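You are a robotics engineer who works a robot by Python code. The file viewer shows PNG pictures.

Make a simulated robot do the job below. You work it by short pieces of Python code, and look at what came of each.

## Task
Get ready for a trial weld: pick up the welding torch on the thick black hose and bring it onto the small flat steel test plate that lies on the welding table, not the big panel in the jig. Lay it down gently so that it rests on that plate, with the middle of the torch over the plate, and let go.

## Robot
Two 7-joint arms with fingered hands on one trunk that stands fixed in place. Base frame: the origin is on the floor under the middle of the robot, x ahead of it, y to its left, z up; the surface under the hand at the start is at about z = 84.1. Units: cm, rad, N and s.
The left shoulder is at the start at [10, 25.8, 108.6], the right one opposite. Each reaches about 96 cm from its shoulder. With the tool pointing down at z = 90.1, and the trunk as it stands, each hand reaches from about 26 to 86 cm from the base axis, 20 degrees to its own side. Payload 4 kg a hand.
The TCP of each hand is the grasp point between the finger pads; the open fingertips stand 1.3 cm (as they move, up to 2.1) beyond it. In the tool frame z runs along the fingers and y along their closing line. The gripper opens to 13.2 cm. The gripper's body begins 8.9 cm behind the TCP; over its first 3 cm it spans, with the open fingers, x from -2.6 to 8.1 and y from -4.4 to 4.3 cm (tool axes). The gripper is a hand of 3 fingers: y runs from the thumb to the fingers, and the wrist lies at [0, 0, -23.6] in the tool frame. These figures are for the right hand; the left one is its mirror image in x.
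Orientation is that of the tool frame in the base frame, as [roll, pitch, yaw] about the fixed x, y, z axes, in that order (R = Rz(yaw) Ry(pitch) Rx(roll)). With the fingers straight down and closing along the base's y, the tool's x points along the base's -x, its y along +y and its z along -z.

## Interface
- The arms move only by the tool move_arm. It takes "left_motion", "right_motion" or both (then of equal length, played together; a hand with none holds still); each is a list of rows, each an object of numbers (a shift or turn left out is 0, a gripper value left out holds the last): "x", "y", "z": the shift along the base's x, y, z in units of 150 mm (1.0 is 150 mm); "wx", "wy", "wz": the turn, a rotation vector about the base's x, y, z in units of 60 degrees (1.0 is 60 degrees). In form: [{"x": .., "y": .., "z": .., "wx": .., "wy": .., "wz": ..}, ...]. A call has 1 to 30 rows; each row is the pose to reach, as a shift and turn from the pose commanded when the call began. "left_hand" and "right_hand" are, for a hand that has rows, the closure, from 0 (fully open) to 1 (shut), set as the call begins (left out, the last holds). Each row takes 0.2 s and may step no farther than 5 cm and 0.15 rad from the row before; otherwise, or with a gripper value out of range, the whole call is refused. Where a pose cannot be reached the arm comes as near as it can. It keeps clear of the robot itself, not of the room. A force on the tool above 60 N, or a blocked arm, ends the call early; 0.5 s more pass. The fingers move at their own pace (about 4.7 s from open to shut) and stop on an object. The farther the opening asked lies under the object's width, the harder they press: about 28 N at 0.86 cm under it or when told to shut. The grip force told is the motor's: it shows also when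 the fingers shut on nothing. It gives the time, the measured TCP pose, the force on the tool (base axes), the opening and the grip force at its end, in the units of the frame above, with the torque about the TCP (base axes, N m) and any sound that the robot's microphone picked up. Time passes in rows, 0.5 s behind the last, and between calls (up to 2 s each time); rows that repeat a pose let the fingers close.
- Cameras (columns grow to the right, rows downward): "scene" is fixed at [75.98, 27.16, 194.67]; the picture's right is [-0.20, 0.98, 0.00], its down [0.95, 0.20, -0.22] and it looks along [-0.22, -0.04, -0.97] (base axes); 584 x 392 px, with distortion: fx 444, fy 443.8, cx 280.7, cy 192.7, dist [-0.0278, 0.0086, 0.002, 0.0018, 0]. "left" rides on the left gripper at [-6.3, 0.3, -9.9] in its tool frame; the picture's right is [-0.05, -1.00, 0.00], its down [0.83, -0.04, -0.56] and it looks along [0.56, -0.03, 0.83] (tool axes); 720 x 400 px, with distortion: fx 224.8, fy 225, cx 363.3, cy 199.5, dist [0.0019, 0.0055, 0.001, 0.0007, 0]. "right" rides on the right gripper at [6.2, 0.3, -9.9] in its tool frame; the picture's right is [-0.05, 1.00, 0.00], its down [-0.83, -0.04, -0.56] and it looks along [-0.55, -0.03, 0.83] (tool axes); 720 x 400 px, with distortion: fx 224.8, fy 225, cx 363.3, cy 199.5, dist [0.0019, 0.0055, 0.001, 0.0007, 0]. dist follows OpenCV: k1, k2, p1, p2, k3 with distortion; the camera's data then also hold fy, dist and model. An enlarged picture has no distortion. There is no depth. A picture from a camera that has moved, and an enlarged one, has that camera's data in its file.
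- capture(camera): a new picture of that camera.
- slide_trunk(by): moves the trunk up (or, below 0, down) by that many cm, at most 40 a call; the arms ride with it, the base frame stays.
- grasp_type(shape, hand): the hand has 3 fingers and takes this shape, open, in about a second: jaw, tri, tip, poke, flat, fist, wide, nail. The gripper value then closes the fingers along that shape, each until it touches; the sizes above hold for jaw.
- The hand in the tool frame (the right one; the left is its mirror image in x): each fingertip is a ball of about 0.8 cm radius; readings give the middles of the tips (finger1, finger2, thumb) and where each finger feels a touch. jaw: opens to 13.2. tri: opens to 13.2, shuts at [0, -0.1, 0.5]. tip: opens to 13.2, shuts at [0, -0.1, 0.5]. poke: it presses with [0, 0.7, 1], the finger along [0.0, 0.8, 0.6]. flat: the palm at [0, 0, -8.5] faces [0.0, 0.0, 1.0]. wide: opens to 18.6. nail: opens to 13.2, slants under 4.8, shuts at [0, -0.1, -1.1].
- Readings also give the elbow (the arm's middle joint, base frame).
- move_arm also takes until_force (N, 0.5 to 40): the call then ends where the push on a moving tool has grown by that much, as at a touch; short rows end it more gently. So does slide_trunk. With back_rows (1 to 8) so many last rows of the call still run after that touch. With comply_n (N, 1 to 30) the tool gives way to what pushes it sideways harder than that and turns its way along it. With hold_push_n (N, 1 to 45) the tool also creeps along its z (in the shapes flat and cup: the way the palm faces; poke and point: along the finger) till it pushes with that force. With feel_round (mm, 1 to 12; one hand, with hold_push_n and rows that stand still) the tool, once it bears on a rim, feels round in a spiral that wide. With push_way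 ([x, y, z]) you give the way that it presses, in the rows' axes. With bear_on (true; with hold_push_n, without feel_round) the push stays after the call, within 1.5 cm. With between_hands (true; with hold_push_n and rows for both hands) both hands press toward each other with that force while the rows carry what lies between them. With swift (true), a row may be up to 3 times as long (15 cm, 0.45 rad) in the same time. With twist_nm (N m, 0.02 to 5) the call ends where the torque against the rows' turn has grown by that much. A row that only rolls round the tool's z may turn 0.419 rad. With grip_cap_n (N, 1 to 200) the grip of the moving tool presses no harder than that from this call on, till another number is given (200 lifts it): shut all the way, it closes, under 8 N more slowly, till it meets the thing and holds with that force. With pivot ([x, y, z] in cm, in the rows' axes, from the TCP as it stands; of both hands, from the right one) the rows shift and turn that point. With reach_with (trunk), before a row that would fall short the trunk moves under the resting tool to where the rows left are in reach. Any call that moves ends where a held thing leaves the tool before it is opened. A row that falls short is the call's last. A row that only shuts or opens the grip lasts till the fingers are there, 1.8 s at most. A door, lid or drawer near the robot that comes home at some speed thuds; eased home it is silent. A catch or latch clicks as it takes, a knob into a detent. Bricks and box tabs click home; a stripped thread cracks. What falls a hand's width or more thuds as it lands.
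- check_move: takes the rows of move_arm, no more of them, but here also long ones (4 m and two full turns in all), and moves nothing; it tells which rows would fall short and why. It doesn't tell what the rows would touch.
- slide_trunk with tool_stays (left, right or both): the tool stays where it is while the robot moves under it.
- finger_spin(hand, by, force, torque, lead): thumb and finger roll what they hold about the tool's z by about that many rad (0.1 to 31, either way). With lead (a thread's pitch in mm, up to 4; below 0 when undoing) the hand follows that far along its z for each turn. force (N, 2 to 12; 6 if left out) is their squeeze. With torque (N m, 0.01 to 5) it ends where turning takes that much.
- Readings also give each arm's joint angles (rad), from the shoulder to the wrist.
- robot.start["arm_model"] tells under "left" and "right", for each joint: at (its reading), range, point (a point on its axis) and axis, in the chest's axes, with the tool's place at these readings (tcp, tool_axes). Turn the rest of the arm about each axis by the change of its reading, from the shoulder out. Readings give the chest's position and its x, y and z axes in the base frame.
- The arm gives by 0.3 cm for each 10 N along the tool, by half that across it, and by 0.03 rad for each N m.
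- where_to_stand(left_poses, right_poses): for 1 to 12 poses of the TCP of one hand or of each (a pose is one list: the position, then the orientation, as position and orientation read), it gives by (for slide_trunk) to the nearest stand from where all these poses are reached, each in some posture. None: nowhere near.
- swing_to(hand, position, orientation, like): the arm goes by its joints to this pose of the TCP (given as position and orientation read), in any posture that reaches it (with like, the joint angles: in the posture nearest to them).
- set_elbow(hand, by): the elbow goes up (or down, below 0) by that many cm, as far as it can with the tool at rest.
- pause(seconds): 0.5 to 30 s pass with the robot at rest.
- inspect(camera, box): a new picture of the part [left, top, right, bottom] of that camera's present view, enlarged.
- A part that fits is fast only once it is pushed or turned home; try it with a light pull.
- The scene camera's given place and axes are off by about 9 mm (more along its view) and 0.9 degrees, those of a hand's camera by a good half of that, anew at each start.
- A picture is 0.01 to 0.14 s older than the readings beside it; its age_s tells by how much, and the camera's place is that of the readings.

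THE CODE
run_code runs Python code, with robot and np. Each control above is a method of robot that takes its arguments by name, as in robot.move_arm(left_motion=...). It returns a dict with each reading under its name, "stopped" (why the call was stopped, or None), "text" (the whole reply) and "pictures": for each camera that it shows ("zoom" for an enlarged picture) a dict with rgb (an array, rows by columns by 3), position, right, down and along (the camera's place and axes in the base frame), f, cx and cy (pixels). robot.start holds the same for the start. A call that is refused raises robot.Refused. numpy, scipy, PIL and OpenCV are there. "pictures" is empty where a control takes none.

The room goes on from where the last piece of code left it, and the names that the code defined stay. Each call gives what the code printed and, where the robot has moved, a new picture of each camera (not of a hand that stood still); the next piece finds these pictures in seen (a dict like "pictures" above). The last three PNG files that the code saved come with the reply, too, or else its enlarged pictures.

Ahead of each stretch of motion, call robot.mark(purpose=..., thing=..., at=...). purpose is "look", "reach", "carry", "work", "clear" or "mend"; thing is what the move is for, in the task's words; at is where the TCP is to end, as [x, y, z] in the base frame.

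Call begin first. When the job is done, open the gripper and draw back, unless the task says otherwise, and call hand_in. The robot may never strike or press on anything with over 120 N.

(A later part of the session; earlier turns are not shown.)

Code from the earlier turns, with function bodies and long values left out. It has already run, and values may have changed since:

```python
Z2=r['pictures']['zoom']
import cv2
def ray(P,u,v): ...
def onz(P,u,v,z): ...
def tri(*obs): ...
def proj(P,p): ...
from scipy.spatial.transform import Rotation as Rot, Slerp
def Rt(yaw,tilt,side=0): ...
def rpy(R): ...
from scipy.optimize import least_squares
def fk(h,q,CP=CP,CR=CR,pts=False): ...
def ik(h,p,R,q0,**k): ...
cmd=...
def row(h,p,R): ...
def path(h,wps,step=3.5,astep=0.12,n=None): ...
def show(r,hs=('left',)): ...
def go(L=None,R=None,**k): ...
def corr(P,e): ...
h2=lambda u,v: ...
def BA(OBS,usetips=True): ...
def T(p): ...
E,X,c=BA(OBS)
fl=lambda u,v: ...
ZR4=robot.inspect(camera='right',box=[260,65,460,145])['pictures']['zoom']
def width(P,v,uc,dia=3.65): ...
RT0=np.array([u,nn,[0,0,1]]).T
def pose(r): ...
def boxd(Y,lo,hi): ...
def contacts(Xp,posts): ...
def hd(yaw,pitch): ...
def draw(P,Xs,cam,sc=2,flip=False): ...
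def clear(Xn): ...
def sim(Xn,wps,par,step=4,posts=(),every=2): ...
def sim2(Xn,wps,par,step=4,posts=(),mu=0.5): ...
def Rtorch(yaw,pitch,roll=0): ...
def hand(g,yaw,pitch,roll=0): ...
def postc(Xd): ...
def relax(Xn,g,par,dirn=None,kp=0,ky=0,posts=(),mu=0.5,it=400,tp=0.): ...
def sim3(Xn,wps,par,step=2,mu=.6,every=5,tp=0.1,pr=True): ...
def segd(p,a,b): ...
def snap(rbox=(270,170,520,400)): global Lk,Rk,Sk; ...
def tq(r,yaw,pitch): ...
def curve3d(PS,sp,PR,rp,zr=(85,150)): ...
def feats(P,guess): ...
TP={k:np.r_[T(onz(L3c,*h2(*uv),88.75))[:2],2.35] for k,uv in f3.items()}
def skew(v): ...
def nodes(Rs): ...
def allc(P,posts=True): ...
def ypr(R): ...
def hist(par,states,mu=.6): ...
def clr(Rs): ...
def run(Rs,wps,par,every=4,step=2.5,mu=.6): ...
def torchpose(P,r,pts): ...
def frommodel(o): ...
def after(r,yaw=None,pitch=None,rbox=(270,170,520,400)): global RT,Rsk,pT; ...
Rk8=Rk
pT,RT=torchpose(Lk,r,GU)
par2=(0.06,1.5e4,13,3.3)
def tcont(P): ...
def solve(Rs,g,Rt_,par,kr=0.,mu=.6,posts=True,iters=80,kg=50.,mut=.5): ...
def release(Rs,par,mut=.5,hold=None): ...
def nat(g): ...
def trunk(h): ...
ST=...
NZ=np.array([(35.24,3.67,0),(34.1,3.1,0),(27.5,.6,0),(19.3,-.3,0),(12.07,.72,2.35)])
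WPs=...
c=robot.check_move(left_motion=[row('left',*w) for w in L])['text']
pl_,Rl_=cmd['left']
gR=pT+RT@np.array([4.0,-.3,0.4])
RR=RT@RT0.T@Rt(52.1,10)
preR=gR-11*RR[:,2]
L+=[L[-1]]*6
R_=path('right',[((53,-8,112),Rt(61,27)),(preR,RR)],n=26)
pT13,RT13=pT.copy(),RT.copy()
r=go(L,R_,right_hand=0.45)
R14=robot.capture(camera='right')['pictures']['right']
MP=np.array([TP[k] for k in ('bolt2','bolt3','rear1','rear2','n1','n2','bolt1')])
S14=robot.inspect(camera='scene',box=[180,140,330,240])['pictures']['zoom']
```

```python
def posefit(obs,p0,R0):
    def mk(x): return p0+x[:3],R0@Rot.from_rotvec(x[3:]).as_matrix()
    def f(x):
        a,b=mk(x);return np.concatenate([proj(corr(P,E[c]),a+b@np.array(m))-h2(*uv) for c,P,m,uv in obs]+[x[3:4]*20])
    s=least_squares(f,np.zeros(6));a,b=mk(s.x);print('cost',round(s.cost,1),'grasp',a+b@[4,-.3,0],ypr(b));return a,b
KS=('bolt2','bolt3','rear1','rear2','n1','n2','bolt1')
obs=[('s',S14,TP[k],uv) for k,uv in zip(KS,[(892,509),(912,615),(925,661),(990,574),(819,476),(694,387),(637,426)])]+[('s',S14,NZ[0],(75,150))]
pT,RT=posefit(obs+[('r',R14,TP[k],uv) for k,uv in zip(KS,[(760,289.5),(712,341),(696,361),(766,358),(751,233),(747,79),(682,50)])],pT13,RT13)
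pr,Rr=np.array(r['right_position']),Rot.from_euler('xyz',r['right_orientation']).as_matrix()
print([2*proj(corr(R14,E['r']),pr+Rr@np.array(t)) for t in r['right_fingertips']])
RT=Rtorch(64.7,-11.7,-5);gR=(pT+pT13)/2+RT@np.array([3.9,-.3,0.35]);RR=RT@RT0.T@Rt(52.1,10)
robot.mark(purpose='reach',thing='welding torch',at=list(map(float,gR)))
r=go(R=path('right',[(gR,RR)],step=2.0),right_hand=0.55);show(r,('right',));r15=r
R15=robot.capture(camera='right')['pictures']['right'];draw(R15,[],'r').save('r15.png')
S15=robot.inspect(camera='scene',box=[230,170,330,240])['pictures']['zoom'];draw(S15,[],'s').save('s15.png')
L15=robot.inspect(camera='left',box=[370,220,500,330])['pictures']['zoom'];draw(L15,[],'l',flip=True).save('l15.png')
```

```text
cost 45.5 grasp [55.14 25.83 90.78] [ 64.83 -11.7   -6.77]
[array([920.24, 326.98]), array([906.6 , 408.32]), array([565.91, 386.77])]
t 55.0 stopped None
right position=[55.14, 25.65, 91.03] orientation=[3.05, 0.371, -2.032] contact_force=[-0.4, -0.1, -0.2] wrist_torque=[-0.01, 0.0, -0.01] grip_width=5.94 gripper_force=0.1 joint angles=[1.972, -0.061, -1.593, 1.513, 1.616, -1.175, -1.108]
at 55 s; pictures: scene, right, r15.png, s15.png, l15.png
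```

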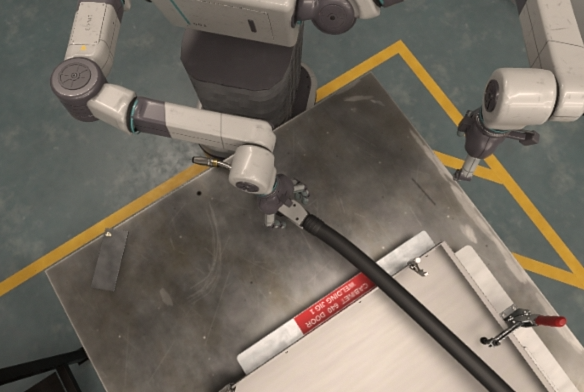

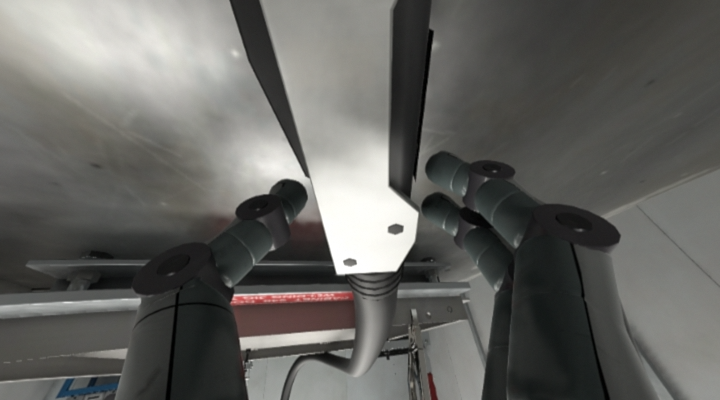

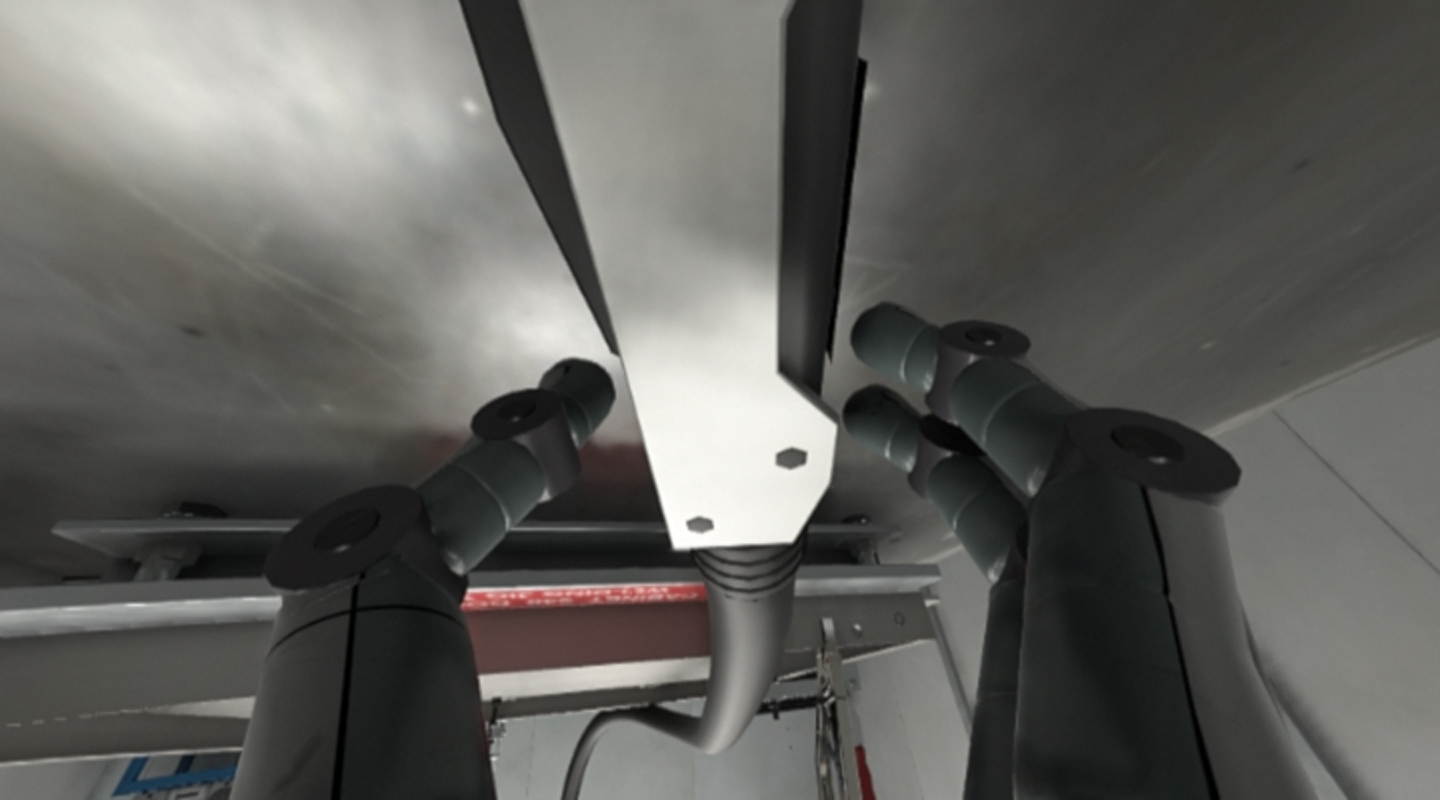

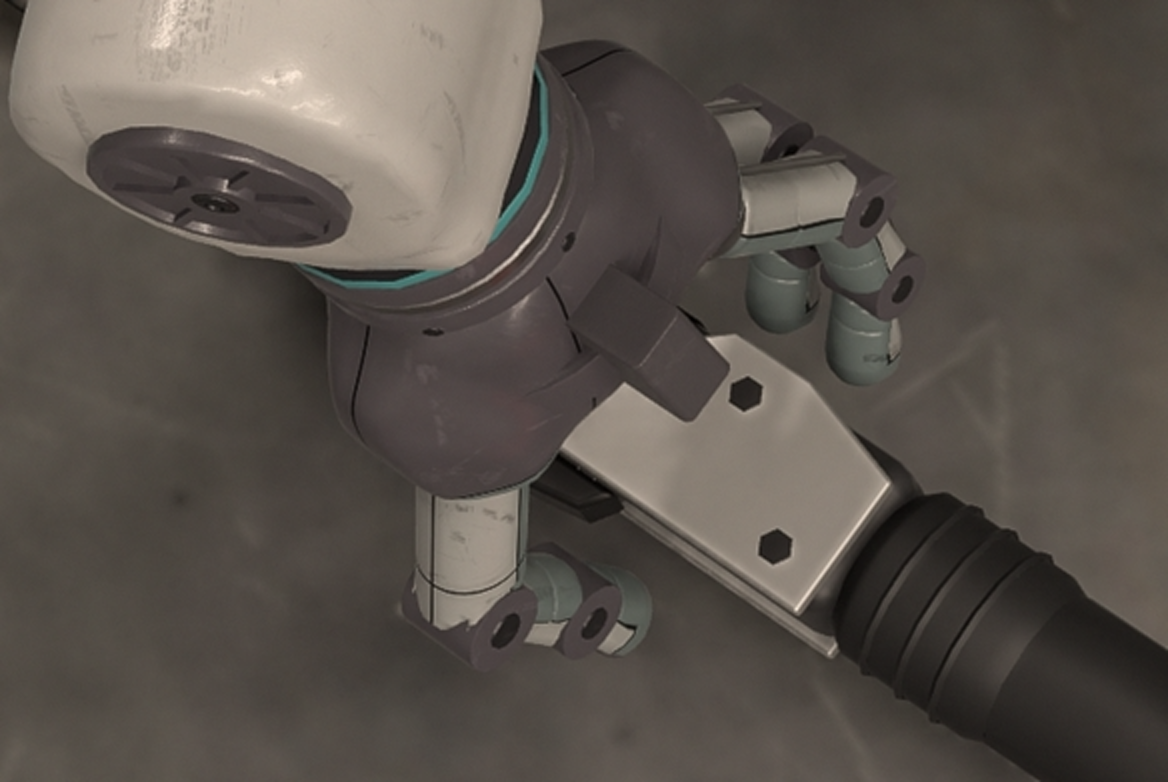

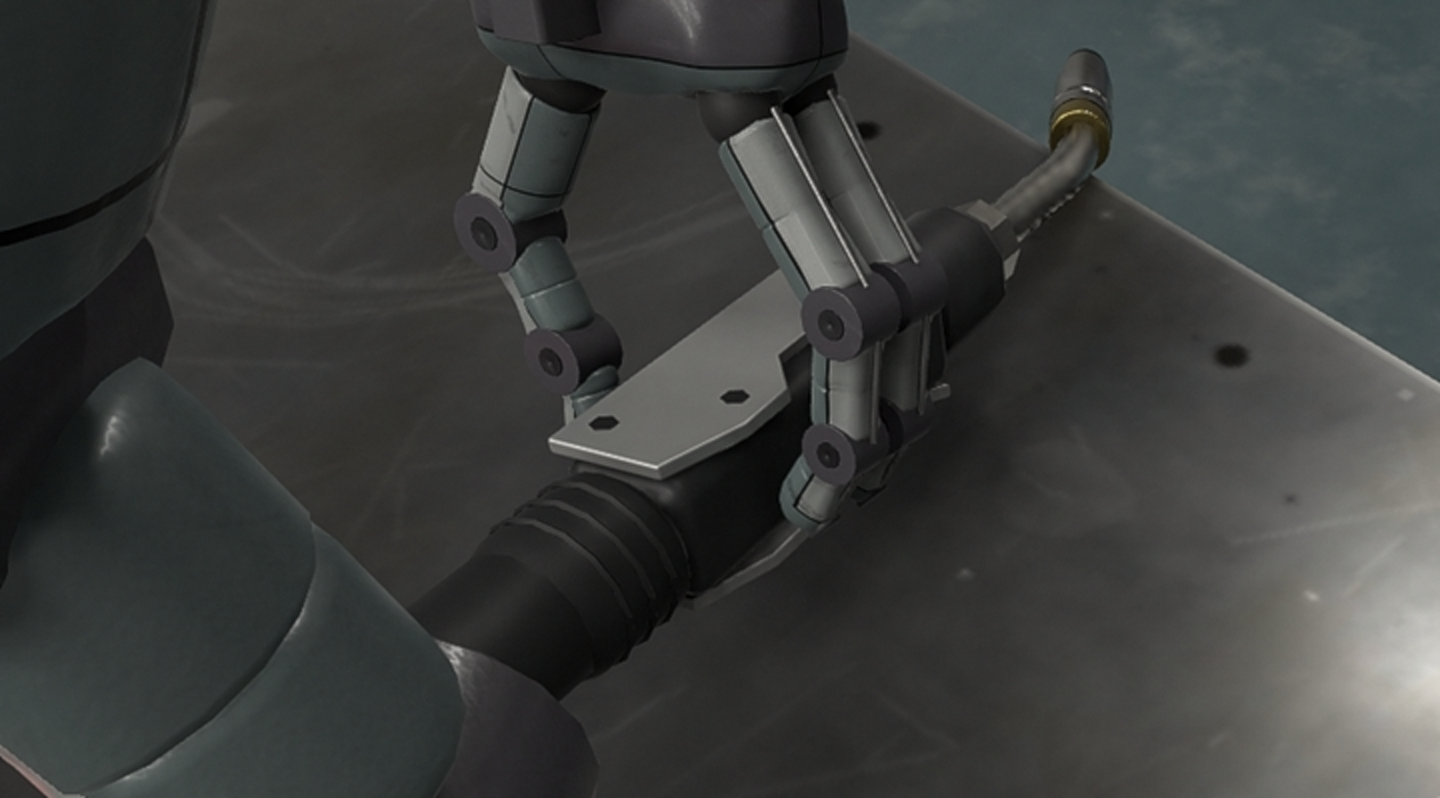

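```python
r=go(R=[cmd['right']],right_hand=1.0);show(r,('right',));print(r.get('right_touch'));r16=r
R16=robot.capture(camera='right')['pictures']['right']
S16=robot.inspect(camera='scene',box=[180,140,330,240])['pictures']['zoom'];draw(S16,[pT+MP@RT.T,pT+NZ@RT.T],'s').save('s16.png')
ST2=ST+[(55.05,25.7,93,65,-7.5,-4),(55.15,25.7,90.8,64.6,-11.8,-5)]
res=[]
for pr_ in [(0.06,1.5e4,13,3.3),(0.06,2.5e4,13,3.3),(0.045,2e4,13,3.3)]:
    o=hist(pr_,ST2,mu=.3);print(pr_,[(o[i][1].round(1),o[i][2]) for i in (0,1,2,4,7,9,11)]);res.append(o[-1][0])
print('meas (.9,.3,-15.5)(-.085,.145,0); (-1.8,-1.75,-15.7)(.18,.23,-.2); (.15,.7,-17.6)(.03,.03,.11); (1.7,1.8,-17.4)(.11,.06,0); (.25,.25,-14.4)(.07,.06,.16); (.1,-.8,-14)(.04,.08,-.04)')
draw(R16,[nodes(a)[0] for a in res],'r').save('r16.png');draw(Rk8,[nodes(hist(p_,ST[:5],mu=.3)[-1][0])[0] for p_ in [(0.06,1.5e4,13,3.3),(0.06,2.5e4,13,3.3),(0.045,2e4,13,3.3)]],'r',flip=True).save('rk.png')
```

```text
t 56.8 stopped None
right position=[55.12, 25.68, 91.02] orientation=[3.048, 0.37, -2.03] contact_force=[-0.9, 0.8, -0.4] wrist_torque=[0.03, 0.01, 0.02] grip_width=3.31 gripper_force=27.8 joint angles=[1.972, -0.061, -1.593, 1.515, 1.614, -1.173, -1.108]
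[[1.08, 2.12, 0.5], [-1.21, 2.06, 0.55], [-0.04, -1.69, 0.47]]
(0.06, 15000.0, 13, 3.3) [(array([  1. ,   0.8, -16. ]), array([-0.15,  0.13, -0.08])), (array([ -0.3,  -0.6, -15.8]), array([ 0.13,  0.12, -0.34])), (array([  0.3,   0.3, -16.6]), array([-0.05, -0.04, -0.02])), (array([  1.3,   1.4, -17.8]), array([-0.08,  0.01, -0.11])), (array([  0.9,   1.2, -15.7]), array([ 0.01,  0.02, -0.02])), (array([  2.3,   2.5, -15.1]), array([-0.17,  0.19, -0.28])), (array([ 2.9,  4.3, -9.4]), array([ 0.4 , -0.11, -0.17]))]
(0.06, 25000.0, 13, 3.3) [(array([  0.9,   0.8, -16.2]), array([-0.2 ,  0.15, -0.08])), (array([ -0.3,  -0.8, -15.9]), array([ 0.31,  0.11, -0.55])), (array([  0. ,  -0. , -16.6]), array([ 0.02, -0.19, -0.07])), (array([  0.9,   0.5, -17.4]), array([-0.01, -0.13, -0.25])), (array([  1.4,   1.8, -15.6]), array([ 0.07, -0.03,  0.01])), (array([  3. ,   3.2, -14.8]), array([-0.3 ,  0.26, -0.33])), (array([ 3.3,  4.8, -8.6]), array([ 0.2 , -0.01, -0.16]))]
(0.045, 20000.0, 13, 3.3) [(array([  0.7,   0.6, -15.4]), array([-0.08,  0.06, -0.05])), (array([ -0.2,  -0.6, -15.2]), array([ 0.34,  0.03, -0.44])), (array([ -0. ,  -0. , -15.7]), array([ 0.11, -0.22, -0.06])), (array([  0.7,   0.4, -16.3]), array([ 0.07, -0.16, -0.21])), (array([  0.9,   1.2, -14.8]), array([ 0.19, -0.07,  0.03])), (array([  2.4,   2.6, -14.1]), array([-0.05,  0.14, -0.25])), (array([ 3.5,  5.1, -8.7]), array([ 0.36, -0.07, -0.16]))]
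meas (.9,.3,-15.5)(-.085,.145,0); (-1.8,-1.75,-15.7)(.18,.23,-.2); (.15,.7,-17.6)(.03,.03,.11); (1.7,1.8,-17.4)(.11,.06,0); (.25,.25,-14.4)(.07,.06,.16); (.1,-.8,-14)(.04,.08,-.04)
at 57 s; pictures: scene, right, s16.png, r16.png, rk.png
```

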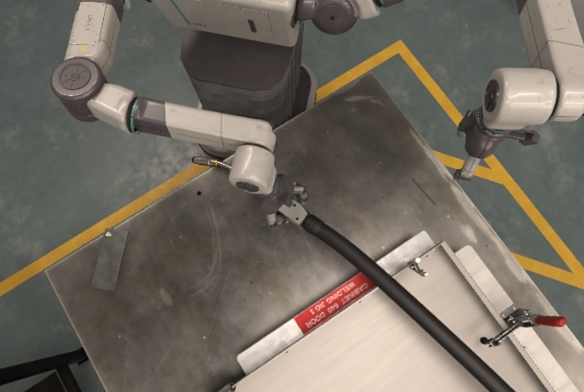

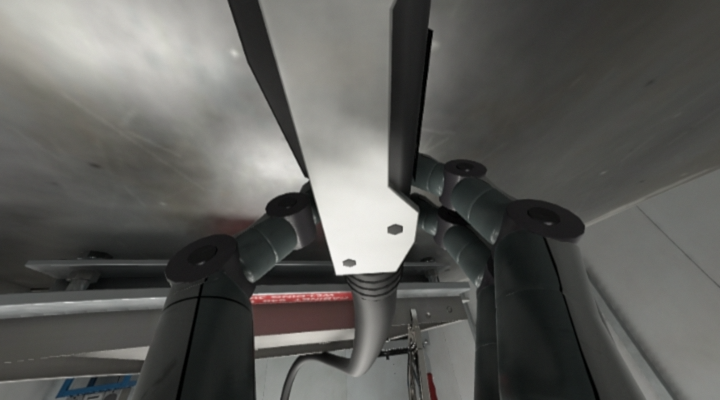

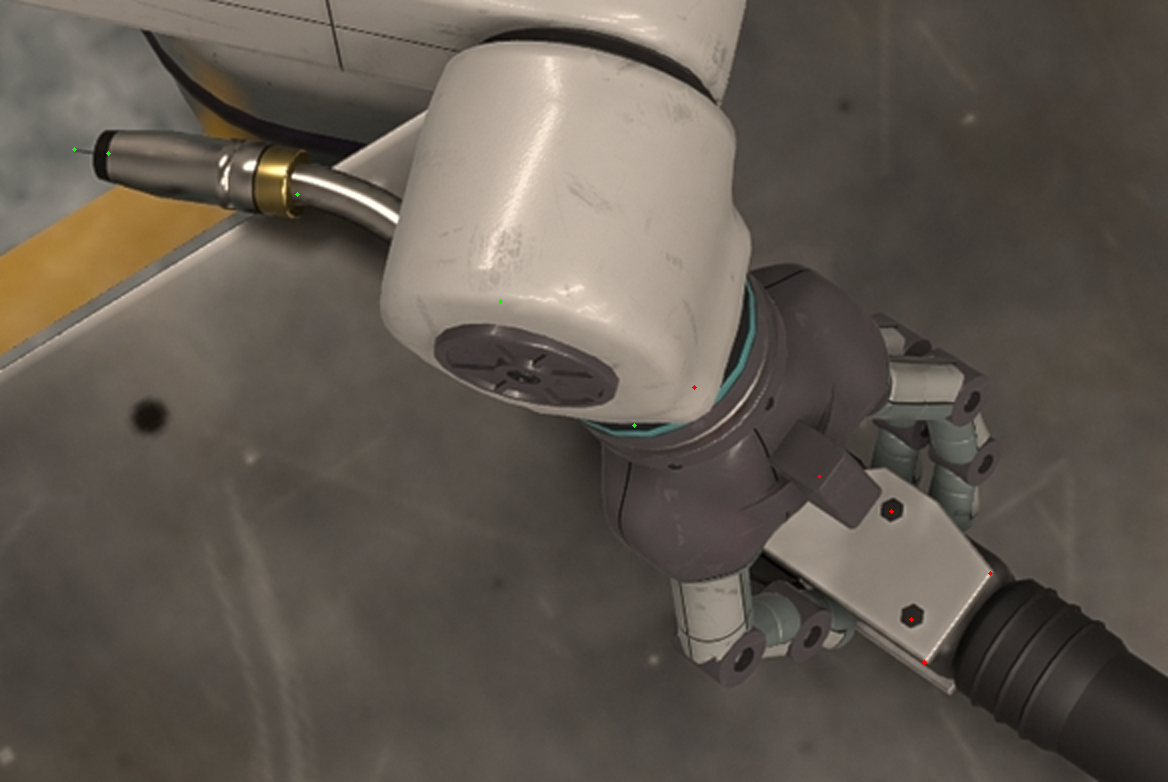

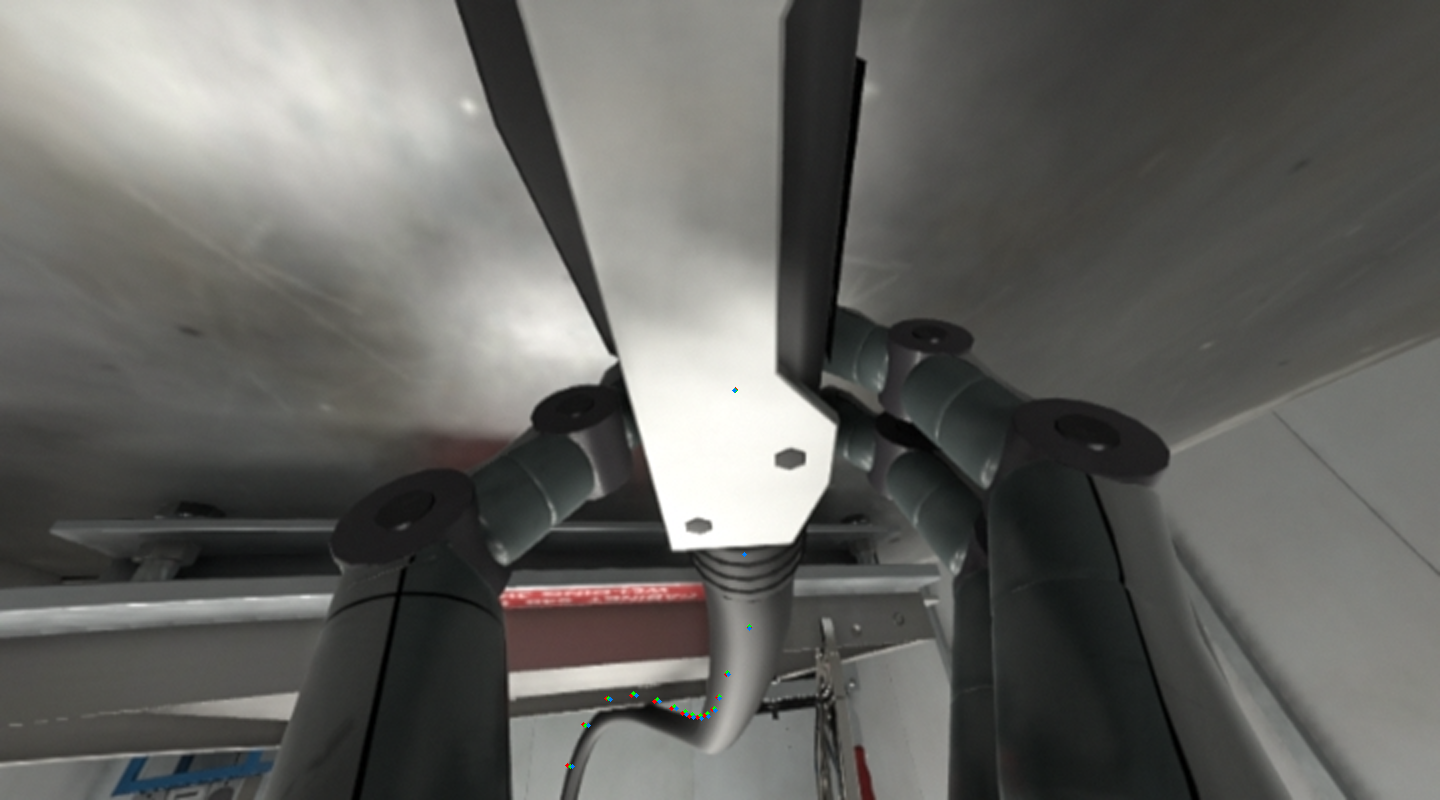

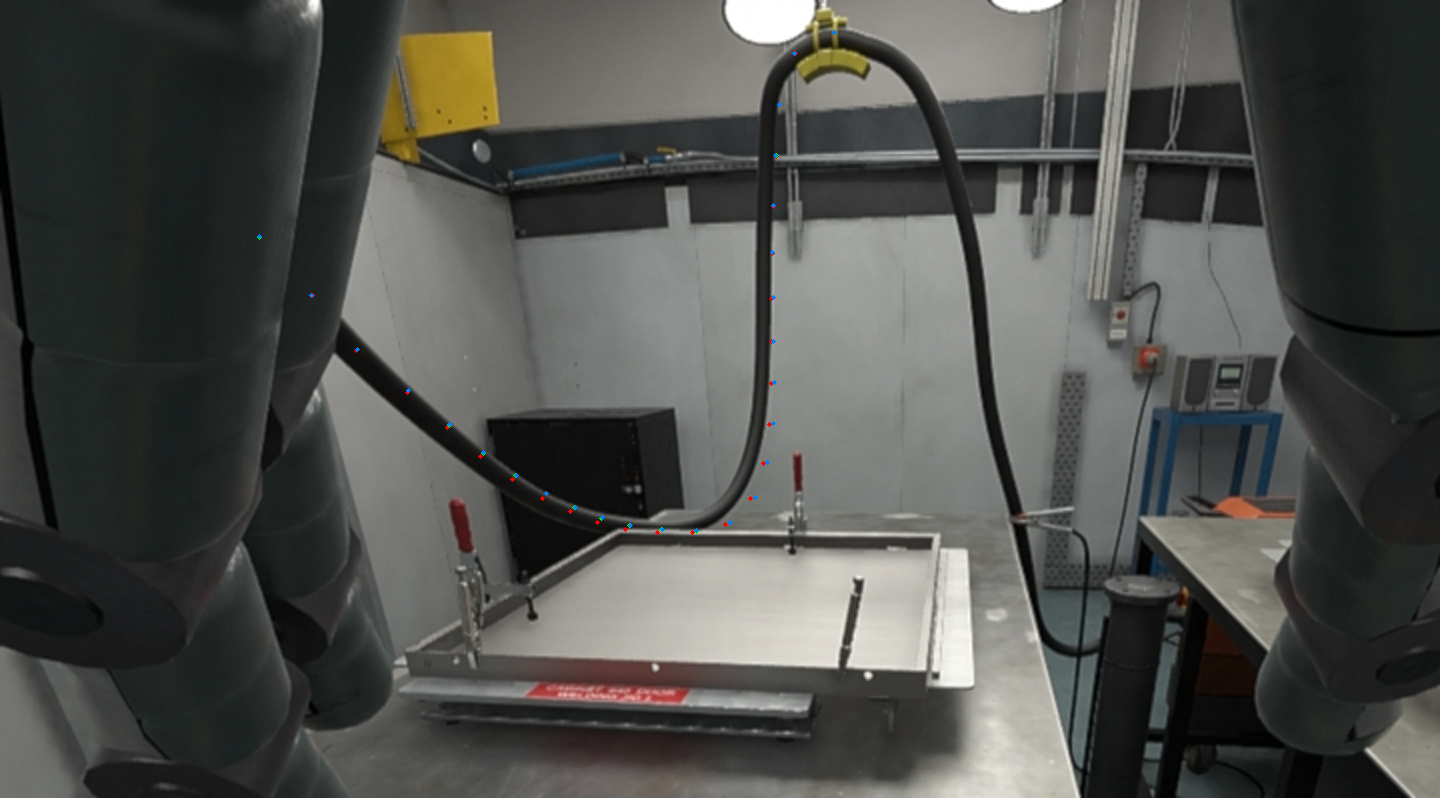

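```python
pr16,Rr16=np.array(r['right_position']),Rot.from_euler('xyz',r['right_orientation']).as_matrix()
RT16=Rtorch(64.8,-11.7,-5.5);pT16=np.array([55.14,25.82,90.78])-RT16@[4,-.3,0]
relRr=Rr16.T@RT16;relgr=Rr16.T@(pT16+RT16@[4,-.3,0]-pr16)
def handR(g,yaw,pitch,roll=0):
    R=Rtorch(yaw,pitch,roll)@relRr.T;return np.array(g,float)-R@relgr,R
ZR4c=corr(ZR4,E['r']);Z2c=corr(Z2,E['s'])
pc4=[onz(ZR4c,*fl(*uv),84.65) for uv in [(793,515),(679,403),(971,211),(1090,293)]];print(pc4,np.mean(pc4,0))
pc2=[onz(Z2c,*uv,84.65) for uv in [(241,99),(323,112),(270,323),(189,310)]];print(pc2,np.mean(pc2,0))
for mu in (.05,.3):
    oH=run(res[0],[(55.5,25,99),(60,17,104),(68,3,104),(74,-6.6,100),(74,-6.6,88.5)],par2,every=3,mu=mu);release(oH[-1][0],par2)
```

```text
[array([ 67.73, -19.56,  84.65]), array([ 67.4 , -13.63,  84.65]), array([ 82.36, -12.8 ,  84.65]), array([ 82.74, -18.71,  84.65])] [ 75.06 -16.18  84.65]
[array([ 67.84, -19.42,  84.65]), array([ 67.52, -13.47,  84.65]), array([ 82.3 , -12.83,  84.65]), array([ 82.62, -18.53,  84.65])] [ 75.07 -16.06  84.65]
[55. 25. 97.] [  1.9   2.7 -14.9] [64. -2. -7.] red:13.1R pl1:4.2R pl2:35.8L far:22.9L spindle:4.4R pl1b:3.6R low [128. 112.  91.]
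[56. 25. 99.] [  2.5   3.6 -15. ] [64. -0. -6.] red:13.2R pl1:4.4R pl2:35.6L far:22.9L spindle:4.6R pl1b:3.9R low [128. 112.  91.]
[ 57.  22. 101.] [  2.6   3.8 -15.5] [64.  4. -0.] red:16.6R pl1:7.7R pl2:32.6L far:19.0L spindle:7.8R pl1b:7.1R low [123. 107.  90.]
[ 60.  17. 104.] [  3.    4.6 -15.8] [65.  6.  1.] red:20.0R pl1:11.7R pl2:28.2L far:16.2L spindle:11.3R pl1b:11.1R low [123. 104.  91.]
[ 63.  11. 104.] [  3.3   5.4 -15.9] [66.  6.  3.] red:24.6R pl1:16.9R pl2:22.5L far:12.3L spindle:16.0R pl1b:16.1R low [124. 100.  91.]
[ 67.   5. 104.] [  3.5   5.9 -15.8] [67.  6.  6.] red:29.5R pl1:22.0R pl2:16.9L far:7.8L spindle:20.8R pl1b:21.1R low [126.  95.  91.]
[ 68.   3. 104.] [  4.4   7.1 -16. ] [66.  6.  9.] red:32.7R pl1:24.8R pl2:14.3L far:4.5L spindle:24.1R pl1b:24.1R low [128.  93.  91.]
[ 70.  -1. 102.] [  1.8   2.9 -15.2] [69.  5. 11.] red:34.8R pl1:27.1R pl2:11.6L far:1.1L spindle:26.2R pl1b:26.3R low [127.  88.  92.]
[ 74.  -7. 100.] [  2.7   5.1 -15.3] [70.  4. 12.] red:37.8R pl1:31.2R pl2:6.9L far:-0.3L spindle:29.3R pl1b:30.3R low [126.  86.  92.]
[74. -7. 93.] [  2.6   4.8 -12.9] [71. -6. 10.] red:37.6R pl1:31.1R pl2:7.0L far:-0.2L spindle:29.1R pl1b:30.1R low [126.  86.  92.]
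[74. -7. 88.] [ 4.4  7.7 -3.4] [ 69. -11.   9.] red:38.4R pl1:31.9R pl2:6.3L far:-0.2L spindle:29.9R pl1b:31.0R low [77.  2. 90.]
released [74.22 -6.3  88.47] [68.81 -9.79  9.26] N table/plate [0.   8.12] red:38.1R pl1:31.9R pl2:6.2L far:-0.2L spindle:29.6R pl1b:30.9R low [78.  3. 90.]
[55. 25. 97.] [  1.1   1.5 -14.9] [64. -2. -6.] red:13.5R pl1:4.4R pl2:35.8L far:21.7L spindle:4.8R pl1b:3.8R low [129. 111.  91.]
[56. 25. 99.] [  2.7   3.7 -15. ] [63. -1. -6.] red:14.0R pl1:4.8R pl2:35.5L far:21.9L spindle:5.3R pl1b:4.3R low [129. 111.  91.]
[ 57.  22. 101.] [  4.1   6.3 -15.8] [64.  4. -2.] red:15.9R pl1:7.4R pl2:32.7L far:20.7L spindle:7.2R pl1b:6.8R low [122. 108.  91.]
[ 60.  17. 104.] [  6.7  11.3 -16.9] [65.  6. -1.] red:19.0R pl1:11.4R pl2:28.4L far:19.3L spindle:10.4R pl1b:10.7R low [121. 106.  91.]
[ 63.  11. 104.] [  2.9   5.5 -16. ] [70.  6.  1.] red:20.8R pl1:14.5R pl2:24.1L far:17.0L spindle:12.3R pl1b:13.5R low [119. 103.  91.]
[ 67.   5. 104.] [  4.1   8.4 -16.4] [71.  6.  2.] red:24.8R pl1:19.2R pl2:18.8L far:14.3L spindle:16.3R pl1b:18.1R low [119.  99.  92.]
[ 68.   3. 104.] [  6.   12.4 -16.9] [70.  6.  2.] red:26.7R pl1:21.2R pl2:16.6L far:13.7L spindle:18.3R pl1b:20.2R low [119.  98.  92.]
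[ 70.  -1. 102.] [  4.6  10.3 -16.4] [73.  5.  3.] red:28.2R pl1:23.4R pl2:13.9L far:12.0L spindle:19.9R pl1b:22.3R low [119.  96.  92.]
[ 74.  -7. 100.] [  4.7  11.2 -16.1] [74.  4.  5.] red:31.8R pl1:27.6R pl2:9.1L far:8.7L spindle:23.6R pl1b:26.4R low [118.  90.  92.]
[74. -7. 93.] [  3.8   9.5 -12.8] [75. -6.  2.] red:31.5R pl1:27.2R pl2:9.5L far:8.5L spindle:23.3R pl1b:26.1R low [118.  90.  92.]
[74. -7. 88.] [ 4.4 11.7 -4.2] [ 74. -11.   2.] red:32.0R pl1:27.6R pl2:9.3L far:8.3L spindle:23.8R pl1b:26.4R low [77.  3. 90.]
released [74.19 -6.16 88.32] [74.41 -9.2   3.3 ] N table/plate [0.   8.38] red:31.7R pl1:27.4R pl2:9.3L far:8.0L spindle:23.5R pl1b:26.2R low [77.  3. 90.]
at 57 s; pictures: none, as the robot has not moved
```

```python
def afterR(r,sbox=(50,170,300,340)):
    global pT,RT,Rk,Sk
    show(r,('right',));p,R=np.array(r['right_position']),Rot.from_euler('xyz',r['right_orientation']).as_matrix()
    RT=R@relRr;pT=p+R@relgr-RT@[4,-.3,0]
    print('grasp',pT+RT@[4,-.3,0],ypr(RT),'torque roll,pitch(up+),yaw',(RT.T@np.array(r['right_wrist_torque']))*[1,-1,1],r.get('right_touch'))
    Rk=robot.capture(camera='right')['pictures']['right'];Sk=robot.inspect(camera='scene',box=list(sbox))['pictures']['zoom']
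    draw(Rk,[],'r').save('rk.png');draw(Sk,[pT+MP@RT.T,pT+NZ@RT.T],'s').save('sk.png')
WPs=[((55.2,25.6,93.5),64.8,-8,-5),((56,24,99),65,-2,-4),((61,15.5,103),67,3,-1),((68,3.5,102),70,3.5,3)]
R_=path('right',[handR(*w) for w in WPs],step=2.2,astep=.05)
c=robot.check_move(right_motion=[row('right',*w) for w in R_]+[row('right',*handR((74,-6.6,88.3),73,-10,3))])['text'];print(len(R_),c)
if c.startswith('every'):
    robot.mark(purpose='carry',thing='welding torch',at=list(map(float,R_[-1][0])))
    r=go(R=R_);afterR(r);r17=r
```

```text
20 every row is in reach
right fingertips at the last pose, as now bent (base frame): [[71.1, -7.0, 87.6], [71.7, -4.8, 88.4], [76.0, -7.4, 88.4]]
t 61.3 stopped None
right position=[67.98, 3.73, 102.38] orientation=[-3.09, 0.106, -1.903] contact_force=[1.1, 5.3, -15.2] wrist_torque=[0.11, 0.13, 0.36] grip_width=3.17 gripper_force=27.9 joint angles=[2.136, 0.176, -1.515, 1.325, 1.78, -1.63, -1.634]
grasp [ 68.     3.8  102.11] [70.67  3.48  2.5 ] torque roll,pitch(up+),yaw [-0.14 -0.08  0.37] [[1.01, 1.89, 0.53], [-1.21, 2.06, 0.51], [-0.03, -1.72, 0.38]]
at 61 s; pictures: scene, right, rk.png, sk.png
```

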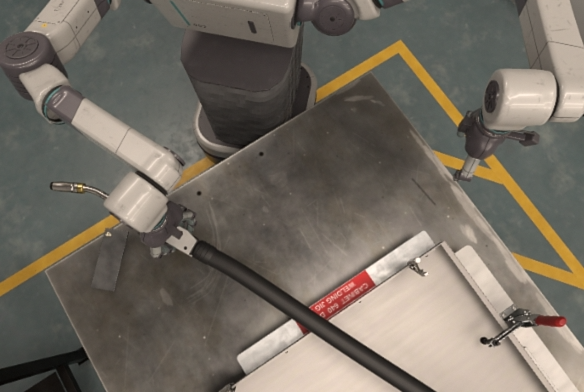

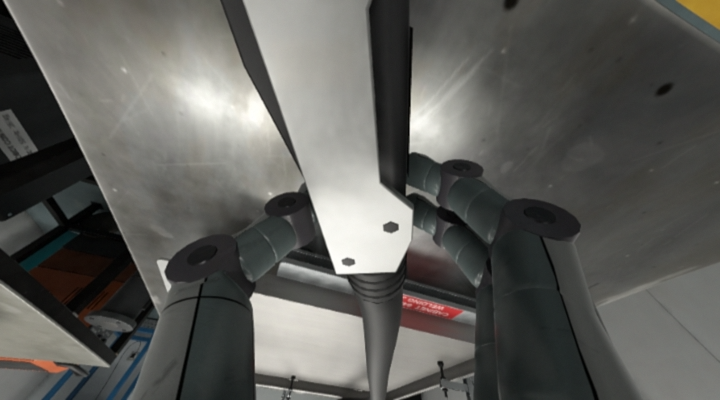

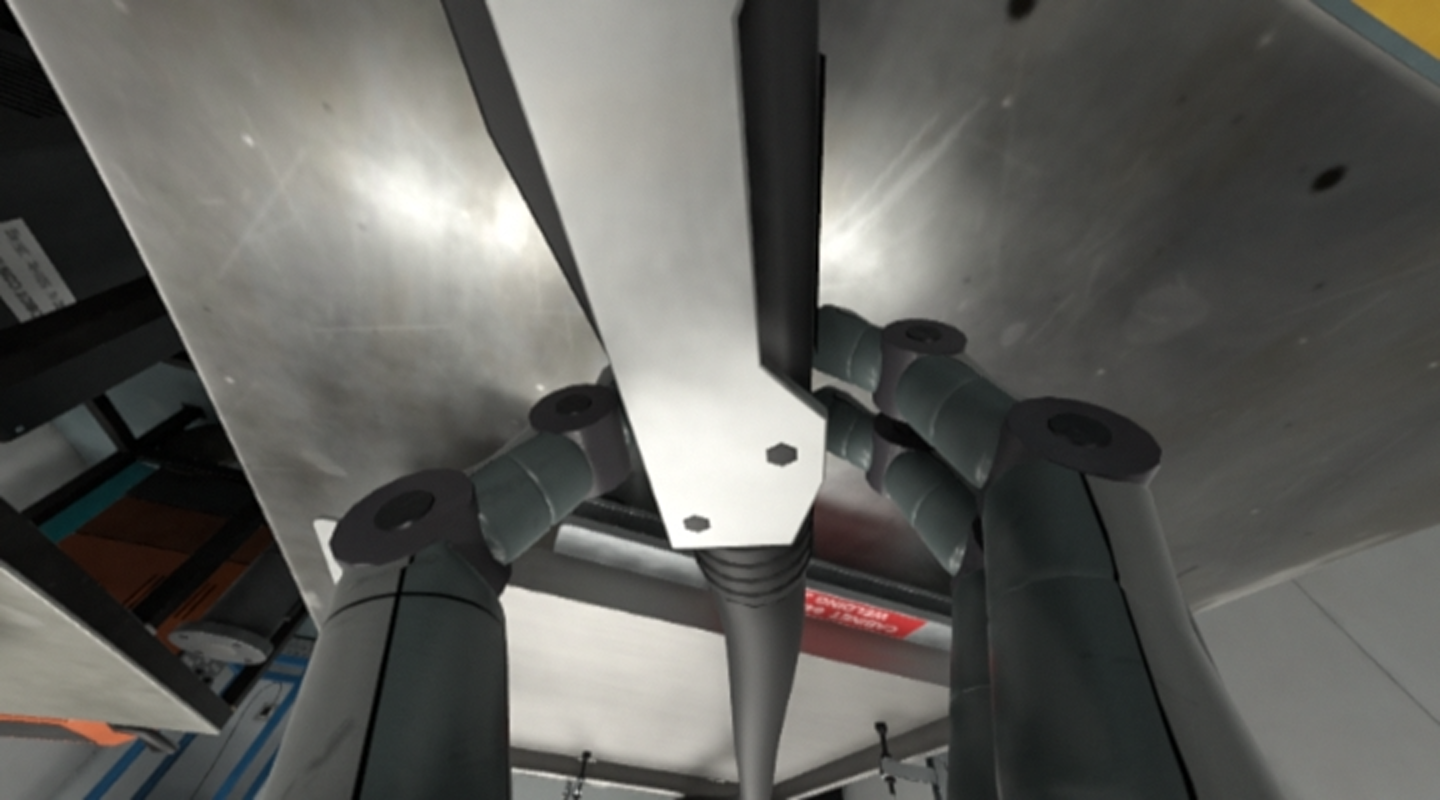

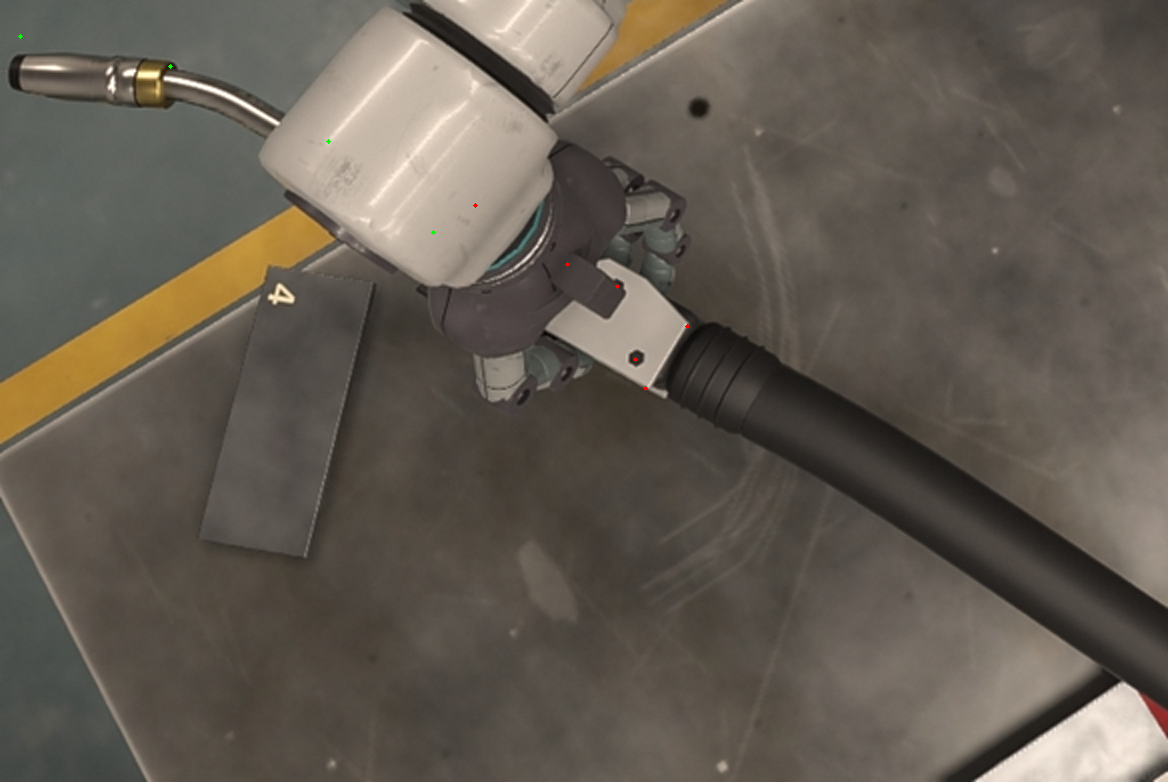

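```python
S17=robot.inspect(camera='scene',box=[40,160,240,295])['pictures']['zoom'];draw(S17,[],'s').save('s17.png')
R16c=corr(R16,E['r'])
GR=dict(bolt2=(790,458),bolt3=(698,526),rear1=(672,549),rear2=(793,543),n1=(778,372),n2=(781,20),bump=(835,425))
def featsR(P,guess):
    g=cv2.cvtColor(P['rgb'],cv2.COLOR_RGB2GRAY).astype(np.float32);out={}
    for k,uv in guess.items():
        x,y=h2(*uv)
        if k.startswith('bolt'):
            for _ in range(3):
                x0,y0=int(round(x)),int(round(y));w=g[y0-7:y0+8,x0-9:x0+10];hi_=np.percentile(w,90);lo_=np.percentile(w,5);m=np.clip((hi_-w)/(hi_-lo_)*1.6-.3,0,1);yy,xx=np.mgrid[-7:8,-9:10]
                x,y=x0+(m*xx).sum()/m.sum(),y0+(m*yy).sum()/m.sum()
        out[k]=(2*x+.5,2*y+.5)
    return out
TPR={}
for k,uv in featsR(R16,GR).items():
    o,d=ray(R16c,*h2(*uv));o=RT16.T@(o-pT16);d=RT16.T@d;TPR[k]=o+d*(2.35-o[2])/d[2]
print(TPR)
def inhand(P,r,pts,sobs=()):
    global relRr,relgr,pT,RT
    pts=featsR(P,pts);g=np.array([4,-.3,0]);p,R=np.array(r['right_position']),Rot.from_euler('xyz',r['right_orientation']).as_matrix()
    def mk(x): Rx=RT16@Rot.from_rotvec(x[3:]).as_matrix();return pT16+RT16@(g+x[:3])-Rx@g,Rx
    def w(a,b): return p+R@Rr16.T@(a-pr16),R@Rr16.T@b
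    def f(x):
        a,b=mk(x);a2,b2=w(a,b);return np.concatenate([proj(R16c,a+b@TPR[k])-h2(*uv) for k,uv in pts.items()]+[.2*(proj(corr(Q,E['s']),a2+b2@m)-h2(*uv)) for Q,m,uv in sobs])
    s=least_squares(f,np.zeros(6));pT,RT=w(*mk(s.x));relRr=R.T@RT;relgr=R.T@(pT+RT@g-p)
    print('slip',s.x[:3],'rot',np.degrees(s.x[3:]),'cost',round(s.cost,1),'grasp',pT+RT@g,ypr(RT))
inhand(Rk,r,dict(bolt2=(782,454),bolt3=(697,523),rear1=(673,547),rear2=(793,543),n1=(760,363),n2=(735,17),bump=(825,416)))
draw(S17,[pT+MP@RT.T,pT+NZ@RT.T],'s').save('s17.png')
ST3=ST2+[tuple(np.r_[w[0],w[1:]]) for w in WPs[:-1]]+[tuple(np.r_[pT+RT@[4,-.3,0],ypr(RT)])]
o=[hist(par2,ST3,mu=m)[-1] for m in (.05,.5)];print([a[1:] for a in o])
draw(robot.capture(camera='scene')['pictures']['scene'],[nodes(a[0])[0] for a in o],'s').save('s.png')
draw(robot.capture(camera='left')['pictures']['left'],[nodes(a[0])[0] for a in o]+[pc4],'l').save('l.png')
```

```text
{'bolt2': array([ 3.85, -1.43,  2.35]), 'bolt3': array([1.2 , 0.86, 2.35]), 'rear1': array([-0.  ,  1.73,  2.35]), 'rear2': array([ 0.16, -1.66,  2.35]), 'n1': array([ 6.34, -1.11,  2.35]), 'n2': array([11.28, -1.04,  2.35]), 'bump': array([ 4.87, -2.31,  2.35])}
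slip [-0.08  0.08 -0.16] rot [-2.22  2.3   2.53] cost 1.5 grasp [ 68.11   3.83 101.94] [73.25  1.24  0.17]
[(array([  5.91,   8.55, -16.46]), array([-0.43,  0.01, -0.78])), (array([  3.1 ,   7.41, -15.69]), array([-0.07,  0.13,  0.08]))]
at 61 s; pictures: s17.png, s.png, l.png
```

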